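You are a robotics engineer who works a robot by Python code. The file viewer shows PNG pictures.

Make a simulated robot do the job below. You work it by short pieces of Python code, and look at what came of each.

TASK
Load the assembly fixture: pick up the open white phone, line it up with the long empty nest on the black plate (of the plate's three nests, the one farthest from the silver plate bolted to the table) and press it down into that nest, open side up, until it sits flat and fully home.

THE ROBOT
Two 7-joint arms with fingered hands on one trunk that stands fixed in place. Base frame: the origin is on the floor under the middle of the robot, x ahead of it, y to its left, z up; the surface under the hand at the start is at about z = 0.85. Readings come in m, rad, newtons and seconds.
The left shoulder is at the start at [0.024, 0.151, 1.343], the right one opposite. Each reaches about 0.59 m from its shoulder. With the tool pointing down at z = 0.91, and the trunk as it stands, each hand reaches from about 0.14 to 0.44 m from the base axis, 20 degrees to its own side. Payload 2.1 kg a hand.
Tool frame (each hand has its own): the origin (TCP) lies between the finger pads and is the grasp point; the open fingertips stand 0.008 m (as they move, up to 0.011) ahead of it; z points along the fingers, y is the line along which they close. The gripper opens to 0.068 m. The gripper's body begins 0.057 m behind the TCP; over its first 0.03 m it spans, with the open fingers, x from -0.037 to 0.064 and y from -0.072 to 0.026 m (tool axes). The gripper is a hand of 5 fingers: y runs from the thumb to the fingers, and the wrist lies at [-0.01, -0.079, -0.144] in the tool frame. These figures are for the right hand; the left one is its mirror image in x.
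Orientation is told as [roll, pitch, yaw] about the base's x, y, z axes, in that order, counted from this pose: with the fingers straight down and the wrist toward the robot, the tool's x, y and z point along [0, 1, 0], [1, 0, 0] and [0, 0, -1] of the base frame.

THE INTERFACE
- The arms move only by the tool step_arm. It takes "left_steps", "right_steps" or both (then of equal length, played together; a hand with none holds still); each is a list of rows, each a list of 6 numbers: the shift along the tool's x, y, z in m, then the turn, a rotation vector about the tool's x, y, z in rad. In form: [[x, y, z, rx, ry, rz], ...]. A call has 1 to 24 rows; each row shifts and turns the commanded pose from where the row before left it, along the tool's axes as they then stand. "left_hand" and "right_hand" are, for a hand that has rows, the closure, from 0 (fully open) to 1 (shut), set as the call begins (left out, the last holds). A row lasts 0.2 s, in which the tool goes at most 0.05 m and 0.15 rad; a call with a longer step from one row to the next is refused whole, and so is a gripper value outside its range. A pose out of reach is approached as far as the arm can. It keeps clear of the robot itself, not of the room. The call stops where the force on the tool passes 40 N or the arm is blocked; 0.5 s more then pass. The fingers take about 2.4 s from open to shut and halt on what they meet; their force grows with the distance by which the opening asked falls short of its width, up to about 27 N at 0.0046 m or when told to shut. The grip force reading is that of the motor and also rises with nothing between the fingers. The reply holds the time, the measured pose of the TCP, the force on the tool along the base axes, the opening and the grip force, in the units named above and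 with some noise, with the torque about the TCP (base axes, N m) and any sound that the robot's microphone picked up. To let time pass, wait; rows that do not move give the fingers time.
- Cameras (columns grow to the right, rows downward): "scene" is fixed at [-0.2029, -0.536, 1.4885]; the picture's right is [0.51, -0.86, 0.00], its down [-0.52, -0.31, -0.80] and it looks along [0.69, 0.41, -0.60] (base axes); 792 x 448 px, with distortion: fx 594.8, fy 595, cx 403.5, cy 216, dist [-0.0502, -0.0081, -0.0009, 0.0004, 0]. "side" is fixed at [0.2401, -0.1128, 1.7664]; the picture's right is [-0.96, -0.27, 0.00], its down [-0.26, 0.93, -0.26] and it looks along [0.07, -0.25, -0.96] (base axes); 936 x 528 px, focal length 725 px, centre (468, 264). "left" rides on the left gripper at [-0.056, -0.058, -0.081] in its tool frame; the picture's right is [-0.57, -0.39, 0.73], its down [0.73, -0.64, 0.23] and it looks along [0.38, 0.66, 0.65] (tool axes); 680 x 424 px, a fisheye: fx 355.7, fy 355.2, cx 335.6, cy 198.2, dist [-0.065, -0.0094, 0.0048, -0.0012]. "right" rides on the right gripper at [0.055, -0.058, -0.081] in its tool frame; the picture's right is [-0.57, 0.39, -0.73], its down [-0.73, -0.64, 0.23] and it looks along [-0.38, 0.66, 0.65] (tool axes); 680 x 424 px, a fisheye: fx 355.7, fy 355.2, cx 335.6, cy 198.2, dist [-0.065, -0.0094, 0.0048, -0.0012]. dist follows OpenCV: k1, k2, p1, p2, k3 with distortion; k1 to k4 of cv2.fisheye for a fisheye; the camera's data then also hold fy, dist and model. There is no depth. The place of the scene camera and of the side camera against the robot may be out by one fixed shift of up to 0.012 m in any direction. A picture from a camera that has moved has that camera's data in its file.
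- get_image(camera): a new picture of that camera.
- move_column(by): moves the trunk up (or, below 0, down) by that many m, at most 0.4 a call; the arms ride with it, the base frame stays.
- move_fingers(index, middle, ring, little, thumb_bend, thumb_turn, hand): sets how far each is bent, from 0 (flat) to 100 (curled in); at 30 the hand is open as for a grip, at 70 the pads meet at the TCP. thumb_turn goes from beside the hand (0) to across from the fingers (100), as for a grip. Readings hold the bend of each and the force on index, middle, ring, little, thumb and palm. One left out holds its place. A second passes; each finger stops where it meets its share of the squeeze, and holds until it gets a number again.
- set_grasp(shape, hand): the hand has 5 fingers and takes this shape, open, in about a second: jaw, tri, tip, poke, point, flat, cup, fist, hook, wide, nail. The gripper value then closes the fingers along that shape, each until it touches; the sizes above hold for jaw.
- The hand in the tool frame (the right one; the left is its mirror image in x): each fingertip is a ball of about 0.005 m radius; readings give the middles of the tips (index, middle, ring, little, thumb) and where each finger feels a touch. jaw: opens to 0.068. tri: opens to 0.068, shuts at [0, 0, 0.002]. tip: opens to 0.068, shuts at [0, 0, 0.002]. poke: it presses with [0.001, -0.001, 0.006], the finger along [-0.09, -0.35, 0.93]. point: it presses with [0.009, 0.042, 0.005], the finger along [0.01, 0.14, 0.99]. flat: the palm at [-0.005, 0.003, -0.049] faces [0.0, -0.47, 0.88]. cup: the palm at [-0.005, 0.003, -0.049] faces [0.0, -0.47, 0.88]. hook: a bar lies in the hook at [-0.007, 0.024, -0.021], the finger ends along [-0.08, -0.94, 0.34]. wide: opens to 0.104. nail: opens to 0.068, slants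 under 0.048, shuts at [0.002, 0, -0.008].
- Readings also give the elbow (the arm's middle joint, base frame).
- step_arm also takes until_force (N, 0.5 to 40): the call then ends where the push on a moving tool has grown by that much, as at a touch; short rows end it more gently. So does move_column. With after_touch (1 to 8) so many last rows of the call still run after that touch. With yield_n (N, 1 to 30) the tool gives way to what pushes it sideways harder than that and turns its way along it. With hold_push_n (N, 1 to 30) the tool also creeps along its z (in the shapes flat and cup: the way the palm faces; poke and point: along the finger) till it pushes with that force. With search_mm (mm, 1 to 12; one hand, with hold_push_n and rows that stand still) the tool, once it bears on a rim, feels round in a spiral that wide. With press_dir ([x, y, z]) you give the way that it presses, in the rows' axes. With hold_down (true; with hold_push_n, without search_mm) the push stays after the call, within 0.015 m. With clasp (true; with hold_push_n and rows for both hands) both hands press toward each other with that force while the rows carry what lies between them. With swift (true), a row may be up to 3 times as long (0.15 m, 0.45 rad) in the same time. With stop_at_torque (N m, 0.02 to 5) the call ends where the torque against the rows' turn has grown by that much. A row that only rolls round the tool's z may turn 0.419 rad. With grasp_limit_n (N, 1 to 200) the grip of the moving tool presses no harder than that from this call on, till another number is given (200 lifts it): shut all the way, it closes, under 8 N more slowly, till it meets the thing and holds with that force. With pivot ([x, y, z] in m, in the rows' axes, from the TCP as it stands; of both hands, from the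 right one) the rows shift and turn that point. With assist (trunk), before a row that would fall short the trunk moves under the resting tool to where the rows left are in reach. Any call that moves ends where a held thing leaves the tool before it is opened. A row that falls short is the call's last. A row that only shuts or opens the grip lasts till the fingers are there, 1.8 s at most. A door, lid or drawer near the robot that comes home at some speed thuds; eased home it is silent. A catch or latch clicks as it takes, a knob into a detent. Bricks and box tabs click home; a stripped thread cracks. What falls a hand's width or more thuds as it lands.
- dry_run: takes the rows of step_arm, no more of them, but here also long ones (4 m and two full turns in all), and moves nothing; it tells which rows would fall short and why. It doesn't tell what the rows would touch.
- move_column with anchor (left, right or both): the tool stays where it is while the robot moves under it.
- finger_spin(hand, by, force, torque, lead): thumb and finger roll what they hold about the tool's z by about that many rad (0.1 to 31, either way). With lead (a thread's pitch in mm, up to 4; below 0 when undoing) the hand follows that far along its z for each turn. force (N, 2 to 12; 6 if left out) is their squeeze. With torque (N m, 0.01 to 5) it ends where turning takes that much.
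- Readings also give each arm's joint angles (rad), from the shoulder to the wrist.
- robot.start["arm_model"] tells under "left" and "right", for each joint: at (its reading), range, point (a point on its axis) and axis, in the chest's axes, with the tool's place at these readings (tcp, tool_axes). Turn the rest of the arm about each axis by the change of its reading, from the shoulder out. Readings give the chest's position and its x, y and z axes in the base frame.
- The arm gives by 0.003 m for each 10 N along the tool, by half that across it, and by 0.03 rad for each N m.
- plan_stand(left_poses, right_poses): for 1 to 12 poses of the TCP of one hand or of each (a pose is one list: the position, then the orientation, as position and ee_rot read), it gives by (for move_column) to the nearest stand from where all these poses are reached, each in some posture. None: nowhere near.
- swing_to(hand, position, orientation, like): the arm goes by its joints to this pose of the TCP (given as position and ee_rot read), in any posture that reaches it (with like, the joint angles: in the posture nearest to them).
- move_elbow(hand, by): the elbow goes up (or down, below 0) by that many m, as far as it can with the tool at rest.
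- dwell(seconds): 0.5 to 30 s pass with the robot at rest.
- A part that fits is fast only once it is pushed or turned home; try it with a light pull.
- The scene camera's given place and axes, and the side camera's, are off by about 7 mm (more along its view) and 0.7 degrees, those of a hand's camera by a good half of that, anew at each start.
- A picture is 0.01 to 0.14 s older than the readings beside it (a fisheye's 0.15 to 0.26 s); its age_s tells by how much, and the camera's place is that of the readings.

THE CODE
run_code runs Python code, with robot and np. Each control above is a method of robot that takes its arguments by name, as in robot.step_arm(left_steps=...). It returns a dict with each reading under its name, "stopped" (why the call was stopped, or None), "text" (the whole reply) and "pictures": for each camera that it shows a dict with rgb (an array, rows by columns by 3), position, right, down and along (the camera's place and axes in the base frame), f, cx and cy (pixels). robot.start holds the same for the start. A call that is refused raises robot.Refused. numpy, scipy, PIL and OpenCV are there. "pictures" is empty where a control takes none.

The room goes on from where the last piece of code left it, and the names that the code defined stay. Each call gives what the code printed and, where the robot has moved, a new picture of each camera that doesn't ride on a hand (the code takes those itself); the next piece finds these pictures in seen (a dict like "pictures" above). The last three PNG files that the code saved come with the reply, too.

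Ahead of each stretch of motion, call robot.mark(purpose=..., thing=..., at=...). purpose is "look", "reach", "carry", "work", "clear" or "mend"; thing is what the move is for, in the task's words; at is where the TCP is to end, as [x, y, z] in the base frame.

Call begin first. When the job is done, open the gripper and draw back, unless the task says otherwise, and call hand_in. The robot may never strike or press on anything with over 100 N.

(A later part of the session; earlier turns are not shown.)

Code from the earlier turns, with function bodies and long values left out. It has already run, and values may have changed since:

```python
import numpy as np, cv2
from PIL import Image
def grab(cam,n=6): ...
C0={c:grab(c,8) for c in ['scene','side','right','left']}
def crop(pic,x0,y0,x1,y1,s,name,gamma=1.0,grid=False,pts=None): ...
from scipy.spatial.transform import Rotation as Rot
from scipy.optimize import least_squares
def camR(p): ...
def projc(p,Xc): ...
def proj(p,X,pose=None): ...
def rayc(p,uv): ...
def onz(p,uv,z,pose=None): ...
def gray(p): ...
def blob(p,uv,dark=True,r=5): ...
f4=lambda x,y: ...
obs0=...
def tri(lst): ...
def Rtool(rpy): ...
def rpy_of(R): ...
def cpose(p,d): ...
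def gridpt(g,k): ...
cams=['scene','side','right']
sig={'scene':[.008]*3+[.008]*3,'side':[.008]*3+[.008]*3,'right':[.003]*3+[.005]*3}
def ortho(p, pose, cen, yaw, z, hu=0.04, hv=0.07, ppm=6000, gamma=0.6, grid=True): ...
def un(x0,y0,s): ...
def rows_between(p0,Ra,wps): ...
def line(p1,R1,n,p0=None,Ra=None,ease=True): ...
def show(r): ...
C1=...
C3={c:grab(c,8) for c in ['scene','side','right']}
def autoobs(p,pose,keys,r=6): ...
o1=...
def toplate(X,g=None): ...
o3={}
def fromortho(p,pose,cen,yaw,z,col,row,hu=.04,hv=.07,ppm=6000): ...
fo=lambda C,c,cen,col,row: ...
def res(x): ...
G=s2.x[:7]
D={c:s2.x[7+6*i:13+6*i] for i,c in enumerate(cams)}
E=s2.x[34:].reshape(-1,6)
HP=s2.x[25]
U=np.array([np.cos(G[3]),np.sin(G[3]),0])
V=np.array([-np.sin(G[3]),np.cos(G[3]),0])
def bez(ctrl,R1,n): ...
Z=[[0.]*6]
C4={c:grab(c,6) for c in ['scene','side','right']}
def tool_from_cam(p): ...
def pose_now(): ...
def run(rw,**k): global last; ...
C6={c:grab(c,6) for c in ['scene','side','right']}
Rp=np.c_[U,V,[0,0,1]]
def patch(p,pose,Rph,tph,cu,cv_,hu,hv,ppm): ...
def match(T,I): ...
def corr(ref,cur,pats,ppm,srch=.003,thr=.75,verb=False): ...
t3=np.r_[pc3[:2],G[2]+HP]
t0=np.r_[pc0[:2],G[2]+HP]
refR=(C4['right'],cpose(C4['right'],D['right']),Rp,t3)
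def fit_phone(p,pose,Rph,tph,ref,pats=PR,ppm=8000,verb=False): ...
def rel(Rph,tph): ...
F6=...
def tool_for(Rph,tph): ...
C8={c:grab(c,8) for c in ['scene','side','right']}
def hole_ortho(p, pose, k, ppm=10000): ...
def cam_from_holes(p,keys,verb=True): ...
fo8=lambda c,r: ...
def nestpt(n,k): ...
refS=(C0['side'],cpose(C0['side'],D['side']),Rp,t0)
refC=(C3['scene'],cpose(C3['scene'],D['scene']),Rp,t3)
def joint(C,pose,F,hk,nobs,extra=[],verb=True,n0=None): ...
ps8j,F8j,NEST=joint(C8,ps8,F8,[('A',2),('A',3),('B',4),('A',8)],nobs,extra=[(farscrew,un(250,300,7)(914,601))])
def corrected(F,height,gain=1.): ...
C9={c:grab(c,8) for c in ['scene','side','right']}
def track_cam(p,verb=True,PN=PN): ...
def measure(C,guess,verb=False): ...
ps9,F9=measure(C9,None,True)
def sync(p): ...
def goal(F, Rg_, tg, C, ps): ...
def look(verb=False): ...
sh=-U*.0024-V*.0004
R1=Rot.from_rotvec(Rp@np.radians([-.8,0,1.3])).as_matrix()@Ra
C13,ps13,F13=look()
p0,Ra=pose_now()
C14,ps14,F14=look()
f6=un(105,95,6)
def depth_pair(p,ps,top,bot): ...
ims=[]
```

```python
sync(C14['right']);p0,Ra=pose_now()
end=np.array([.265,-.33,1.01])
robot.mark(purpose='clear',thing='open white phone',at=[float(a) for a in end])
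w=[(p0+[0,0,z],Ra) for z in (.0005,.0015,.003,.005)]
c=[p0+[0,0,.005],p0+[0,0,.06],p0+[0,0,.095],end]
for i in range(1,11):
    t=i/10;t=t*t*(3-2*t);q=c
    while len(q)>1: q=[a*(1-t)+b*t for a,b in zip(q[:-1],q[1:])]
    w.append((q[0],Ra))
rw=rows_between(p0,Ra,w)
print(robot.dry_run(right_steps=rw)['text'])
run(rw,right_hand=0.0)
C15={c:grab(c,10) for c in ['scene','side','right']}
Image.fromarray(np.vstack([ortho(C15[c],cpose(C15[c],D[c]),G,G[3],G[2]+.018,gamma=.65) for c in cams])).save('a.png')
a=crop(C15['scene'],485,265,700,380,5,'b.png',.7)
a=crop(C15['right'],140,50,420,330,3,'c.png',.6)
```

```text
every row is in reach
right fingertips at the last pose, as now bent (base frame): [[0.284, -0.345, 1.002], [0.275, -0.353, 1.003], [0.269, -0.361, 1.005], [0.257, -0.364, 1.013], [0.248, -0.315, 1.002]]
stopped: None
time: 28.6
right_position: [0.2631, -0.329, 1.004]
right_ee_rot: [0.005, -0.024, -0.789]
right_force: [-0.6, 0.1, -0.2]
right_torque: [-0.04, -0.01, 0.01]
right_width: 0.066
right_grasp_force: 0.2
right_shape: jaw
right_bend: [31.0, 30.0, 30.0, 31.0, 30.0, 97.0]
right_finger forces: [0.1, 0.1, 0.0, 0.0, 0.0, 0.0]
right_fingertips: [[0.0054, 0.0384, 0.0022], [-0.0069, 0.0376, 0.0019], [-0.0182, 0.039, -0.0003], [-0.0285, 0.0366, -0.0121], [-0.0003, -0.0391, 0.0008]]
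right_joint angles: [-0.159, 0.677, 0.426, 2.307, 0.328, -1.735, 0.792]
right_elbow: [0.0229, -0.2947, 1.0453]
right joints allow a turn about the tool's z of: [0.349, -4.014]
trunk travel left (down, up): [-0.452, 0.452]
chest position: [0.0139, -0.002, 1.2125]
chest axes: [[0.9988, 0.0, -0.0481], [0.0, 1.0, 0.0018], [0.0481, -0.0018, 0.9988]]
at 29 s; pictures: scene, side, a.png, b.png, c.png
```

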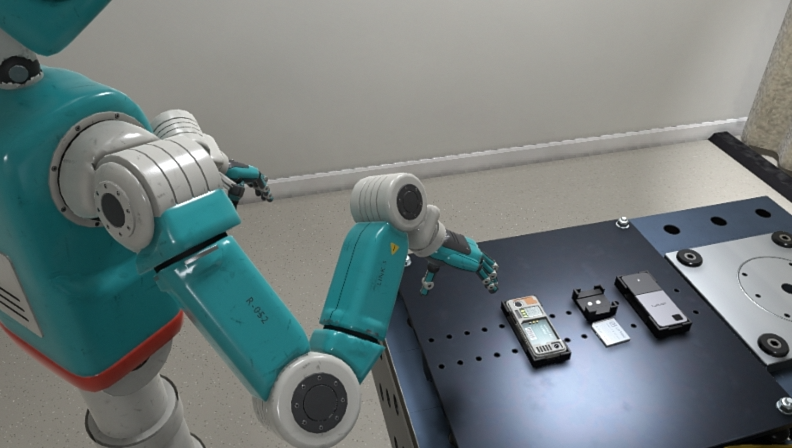

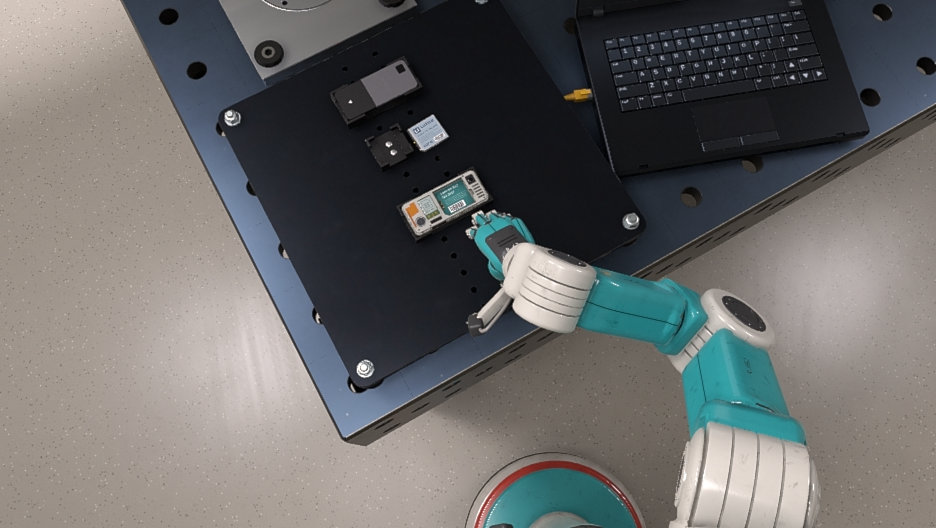

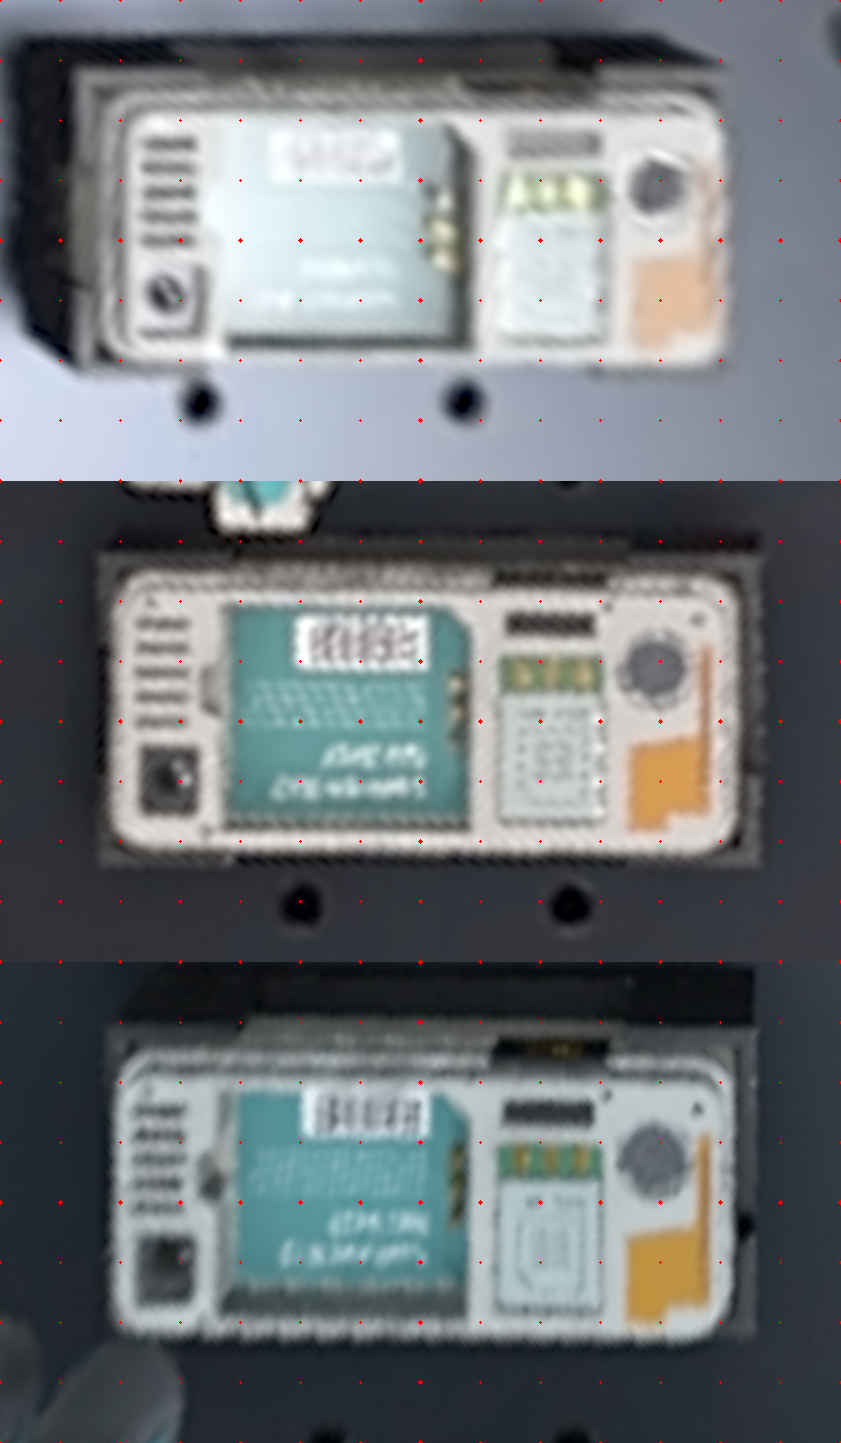

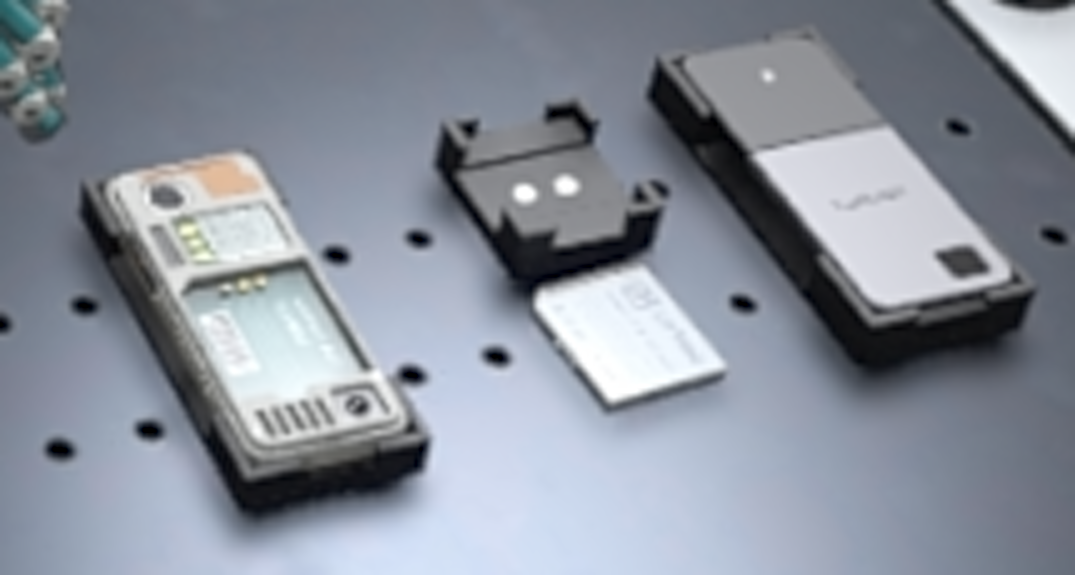

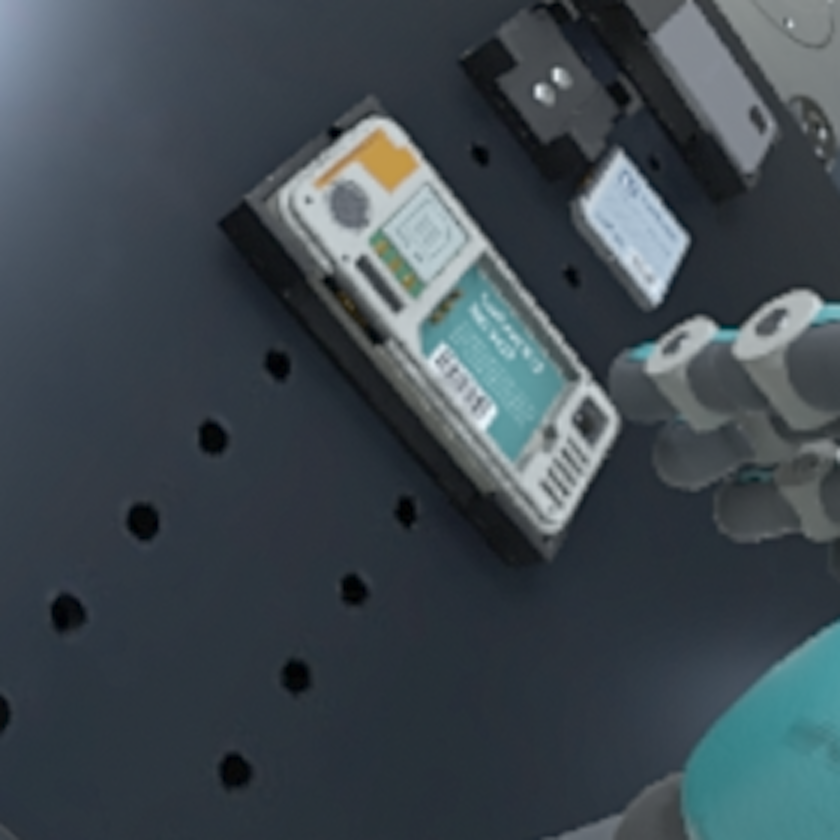

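```python
tg=G[:3]+[0,0,.018]
ps15=cam_from_holes(C15['right'],[('A',1),('A',2),('A',3),('A',4),('B',1),('B',2),('B',3),('B',4),('A',8),('B',8)])
PA=[(-8.5,38.7,7,7),(11,40,8,7),(-16,21,4,9),(8,22,10,9),(10,-42,8,6.5),(-7,-43,10,6)]
refs={'side':(C0['side'],refS[1],Rp,t0),'scene':(C0['scene'],refC[1],Rp,t0),'right':(C1['right'],cpose(C1['right'],D['right']+E[1]),Rp,t0)}
po={'side':refS[1],'scene':refC[1],'right':ps15};cs={}
for c in po:
    print(c);cs[c]=corr(refs[c],(C15[c],po[c],Rp,tg),PA,5000,.002,.72,True)
def f(x):
    R=Rp@Rot.from_rotvec(x[3:]).as_matrix();return np.concatenate([(proj(C15[c],R@X+tg+x[:3],po[c])[0]-uv)/(.3 if c=='right' else .15) for c in po for X,uv in cs[c]])
q=least_squares(f,np.zeros(6),x_scale=.01,loss='soft_l1');print(rel(Rp@Rot.from_rotvec(q.x[3:]).as_matrix(),tg+q.x[:3]),q.cost,'expected top',(NEST[3]-.00525+HP)*1e3)
d=np.abs(gray(C15['side'])-gray(C0['side']));print('battery/cover change',d[55:165,325:455].max())
```

```text
('A', 1) [0.07 0.16 3.35] -1.03
('A', 2) [ 0.01 -0.19  3.44] -1.08
('A', 3) [-0.07  0.13  3.29] -1.03
('A', 4) [0.01 0.02 3.1 ] -0.91
('B', 1) [-0.04 -0.07  3.27] -0.94
('B', 2) [ 0.04 -0.04  3.22] -0.88
('B', 3) [ 0.01 -0.04  3.16] -0.91
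('B', 4) [-0.03  0.1   2.78] -0.84
('A', 8) [ 0.29 -0.09  3.  ] -0.74
('B', 8) [-0.35  0.03  2.73] -0.69
e [-0.0005  0.0007 -0.      0.0028  0.0007 -0.003 ] [ 0.6  1.4 -1.1 -1.1  1.   0.4  0.1  0.1 -0.3 -0.7 -0.4  0.  -0.3 -0.2  0.5  0.4 -1.   0.4  0.9 -0.9 -0.5  0.6 -0.   0.9  0.2 -1. ]
side
  patch -0.0085 0.038700000000000005 -0.31 0.59 0.89
  patch 0.011 0.04 -0.22 0.47 0.98
  patch -0.016 0.021 -0.42 0.78 0.98
  patch 0.008 0.022 -0.54 0.53 0.74
  patch 0.01 -0.042 -0.94 0.63 0.95
  patch -0.007 -0.043000000000000003 -0.82 0.47 0.95
scene
  patch -0.0085 0.038700000000000005 -0.05 1.48 0.9
  patch 0.011 0.04 0.34 1.03 0.95
  patch -0.016 0.021 0.17 1.83 0.95
  patch 0.008 0.022 0.08 1.78 0.79
  patch 0.01 -0.042 0.2 2.0 0.79
  patch -0.007 -0.043000000000000003 -0.39 1.51 0.89
right
  patch -0.0085 0.038700000000000005 0.65 0.67 0.92
  patch 0.011 0.04 1.02 0.66 0.98
  patch -0.016 0.021 0.47 0.8 0.97
  patch 0.008 0.022 0.3 0.57 0.85
  patch 0.01 -0.042 0.15 0.51 0.94
  patch -0.007 -0.043000000000000003 0.09 0.52 0.9
(array([-0.7 ,  0.77, 18.97]), array([ 0.02,  0.04, -0.33])) 13.481906217088103 expected top 17.854091980716884
battery/cover change 11.283325
at 29 s; pictures: none, as the robot has not moved
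```

```python
# common template: the close hand-camera view of the phone; symmetric features only
FE={'spk':(-8.5,38.7,7,7),'rect':(-15.9,21.2,4,9.5),'org':(11,40,8.5,8),'scr':(-16.6,45.6,2.2,2.2),'scr2':(-18.8,30.8,1.8,2),'sim':(6.5,21.5,11.5,10)}
FE2={'grille':(-7.5,-43.3,10,6),'cam':(10.7,-42.5,7.5,6.5)}
ref1=refs['right']
VW=[('s0',C0['scene'],'scene',refC[1],'t0',['spk','rect','org','grille']),('d0',C0['side'],'side',refS[1],'t0',['spk','rect','org','grille','cam']),
('s3',C3['scene'],'scene',refC[1],'t3',['spk','rect','org','grille']),('d6',C6['side'],'side',refS[1],'t3',['spk','org']),
('s15',C15['scene'],'scene',refC[1],'n',['spk','rect','org','grille']),('d15',C15['side'],'side',refS[1],'n',['spk','rect','org','grille','cam']),
('r0',C0['right'],'right',cpose(C0['right'],D['right']+E[0]),'t0',['spk','org','grille']),
('r1',C1['right'],'right',ref1[1],'t0',['spk','rect','org','scr','grille','cam']),
('r3',C3['right'],'right',cpose(C3['right'],D['right']+E[2]),'t3',['spk','org','scr']),
('r4',C4['right'],'right',refR[1],'t3',['spk','rect','org','scr','scr2']),
('r6',C6['right'],'right',None,'t3',['spk','rect','org','scr','scr2']),
('r15',C15['right'],'right',ps15,'n',['spk','rect','org','scr','grille','cam'])]
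TP={'t0':t0,'t3':t3,'n':G[:3]-U*.0007+V*.0007+[0,0,.019]}
HK={'r0':[k for k in obs0['right'] if k[0][0]!='S'],'r1':[k for k in o1 if k[0][0]!='S'],'r3':list(o3),'r15':[('A',1),('A',2),('A',3),('A',4),('B',1),('B',2),('B',3),('B',4),('A',8),('B',8)],
's0':[k for k in obs0['scene'] if k[0][0]!='S' and k!=('A',4)],'d0':[k for k in obs0['side'] if k[0][0]!='S']}
OB=[]
for nm,p,c,ps,ph,fs in VW:
    if ps is None:
        n_=cpose(p,D['right']);dR=Rp@F6[0].T;ps=(dR@n_[0],t3+dR@(n_[1]-F6[1]))
    if nm in('r4','r6'):
        ks=[]
        for uv in {'r4':[(346,404),(405.5,394)],'r6':[(387,409),(441,395)]}[nm]:
            q=toplate(onz(p,blob(p,uv,True,9),G[2],ps))[0];k=('A' if q[1]>0 else 'B',int(round(q[0]/G[4]+5.5)));ks.append(k);print(nm,k,q)
        HK[nm]=ks
    fo_={}
    for k in fs:
        r_=corr(refR if k in FE else ref1,(p,ps,Rp,TP[ph]),[{**FE,**FE2}[k]],6000,.002,.6)
        if r_: fo_[k]=r_[0][1]
    ho={k:blob(p,proj(p,gridpt(G,k),ps)[0],True,{'r3':9,'r4':9,'r6':9,'r15':9,'s0':5}.get(nm,6)) for k in HK.get(nm,[])}
    OB.append((nm,p,c,ph,fo_,ho));print(nm,list(fo_),len(ho))
names=['spk','rect','org','scr','scr2','grille','cam'];F0=np.array([{**FE,**FE2}[k][:2] for k in names])*1e-3
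def res3(x,use=None,det=False):
    g=np.r_[x[:6],0];Dd={c:x[6+6*i:12+6*i] for i,c in enumerate(cams)};j=24
    Fp=F0+x[j:j+14].reshape(7,2);r=[x[j:j+14]/.0005];j+=14
    hp=x[j];j+=1;PP={}
    for k in('t0','t3'):
        PP[k]=(Rp@Rot.from_rotvec([0,0,x[j+2]]).as_matrix(),np.r_[TP[k][:2]+x[j:j+2],g[2]+hp]);j+=3
    PP['n']=(Rp@Rot.from_rotvec(x[j+3:j+6]).as_matrix(),np.r_[TP['n'][:2]+x[j:j+2],g[2]+x[j+2]]);j+=6
    r.append([(g[4]-.025)/.0001])
    for c in cams: r.append((Dd[c]-D[c])/(np.array(sig[c])*.5))
    for nm,p,c,ph,fo_,ho in OB:
        d=Dd[c]
        if c=='right': e=x[j:j+6];j+=6;d=d+e;r.append(e/np.array([.0015]*3+[.003]*3))
        if use and c not in use: continue
        ps=cpose(p,d);w=.3 if c=='right' else .15
        for k,uv in ho.items(): r.append((proj(p,gridpt(g,k),ps)[0]-uv)/w)
        for k,uv in fo_.items():
            r.append((proj(p,PP[ph][0]@np.r_[Fp[names.index(k)],0]+PP[ph][1],ps)[0]-uv)/w)
            if det: print(nm,k,r[-1].round(1),end='; ')
    return np.concatenate(r)
x0=np.r_[G[:6],D['scene'],D['side'],D['right'],np.zeros(14),.011,np.zeros(6),0,0,.019,0,0,0,np.zeros(36)]
for use in [None,['right','side'],['right']]:
    q=least_squares(res3,x0,x_scale=.01,loss='soft_l1',f_scale=1.5,args=(use,));sd=np.sqrt(np.diag(np.linalg.inv(q.jac.T@q.jac)))
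    print(use,'cost',round(q.cost,1),len(q.fun),'thick',q.x[38]*1e3,sd[38]*1e3,'in nest',q.x[47]*1e3,sd[47]*1e3,np.degrees(q.x[48:51]),q.x[:6])
    if use is None: QB=q.x.copy()
```

```text
s0 ['spk', 'rect', 'org', 'grille'] 12
d0 ['spk', 'rect', 'org', 'grille', 'cam'] 12
s3 ['spk', 'rect', 'org', 'grille'] 0
d6 ['spk', 'org'] 0
s15 ['spk', 'rect', 'org', 'grille'] 0
d15 ['spk', 'rect', 'org', 'grille', 'cam'] 0
r0 ['spk', 'org', 'grille'] 12
r1 ['spk', 'rect', 'org', 'scr', 'grille', 'cam'] 8
r3 ['spk', 'org', 'scr'] 3
r4 ('A', 0) [-0.1379  0.0251  0.    ]
r4 ('B', 1) [-0.1133 -0.0199  0.    ]
r4 ['spk', 'rect', 'org', 'scr', 'scr2'] 2
r6 ('A', 0) [-0.1379  0.0245  0.    ]
r6 ('B', 1) [-0.113  -0.0212  0.    ]
r6 ['spk', 'rect', 'org', 'scr', 'scr2'] 2
r15 ['spk', 'rect', 'org', 'scr', 'grille', 'cam'] 10
None cost 37.8 295 thick 11.456022219765552 0.23490797064126534 in nest 18.777843534437054 0.1795760939746174 [ 0.0337  0.2994 -0.1824] [ 0.3437 -0.4151  0.893  -0.7846  0.0251  0.0455]
['right', 'side'] cost 29.9 247 thick 11.668669638393364 0.3955045399618033 in nest 18.611691336766768 0.3884332057657512 [ 0.2427 -0.0343 -0.1342] [ 0.3435 -0.4151  0.8926 -0.7848  0.0251  0.0456]
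['right'] cost 20.5 199 thick 11.416764120968631 0.4785938431168778 in nest 18.388579814011518 0.9655984004611446 [ 0.3116 -0.1261 -0.1329] [ 0.3438 -0.4151  0.8929 -0.7862  0.0251  0.0455]
at 29 s; pictures: none, as the robot has not moved
```

Request:
hand_in()

```text
Handed in.
```

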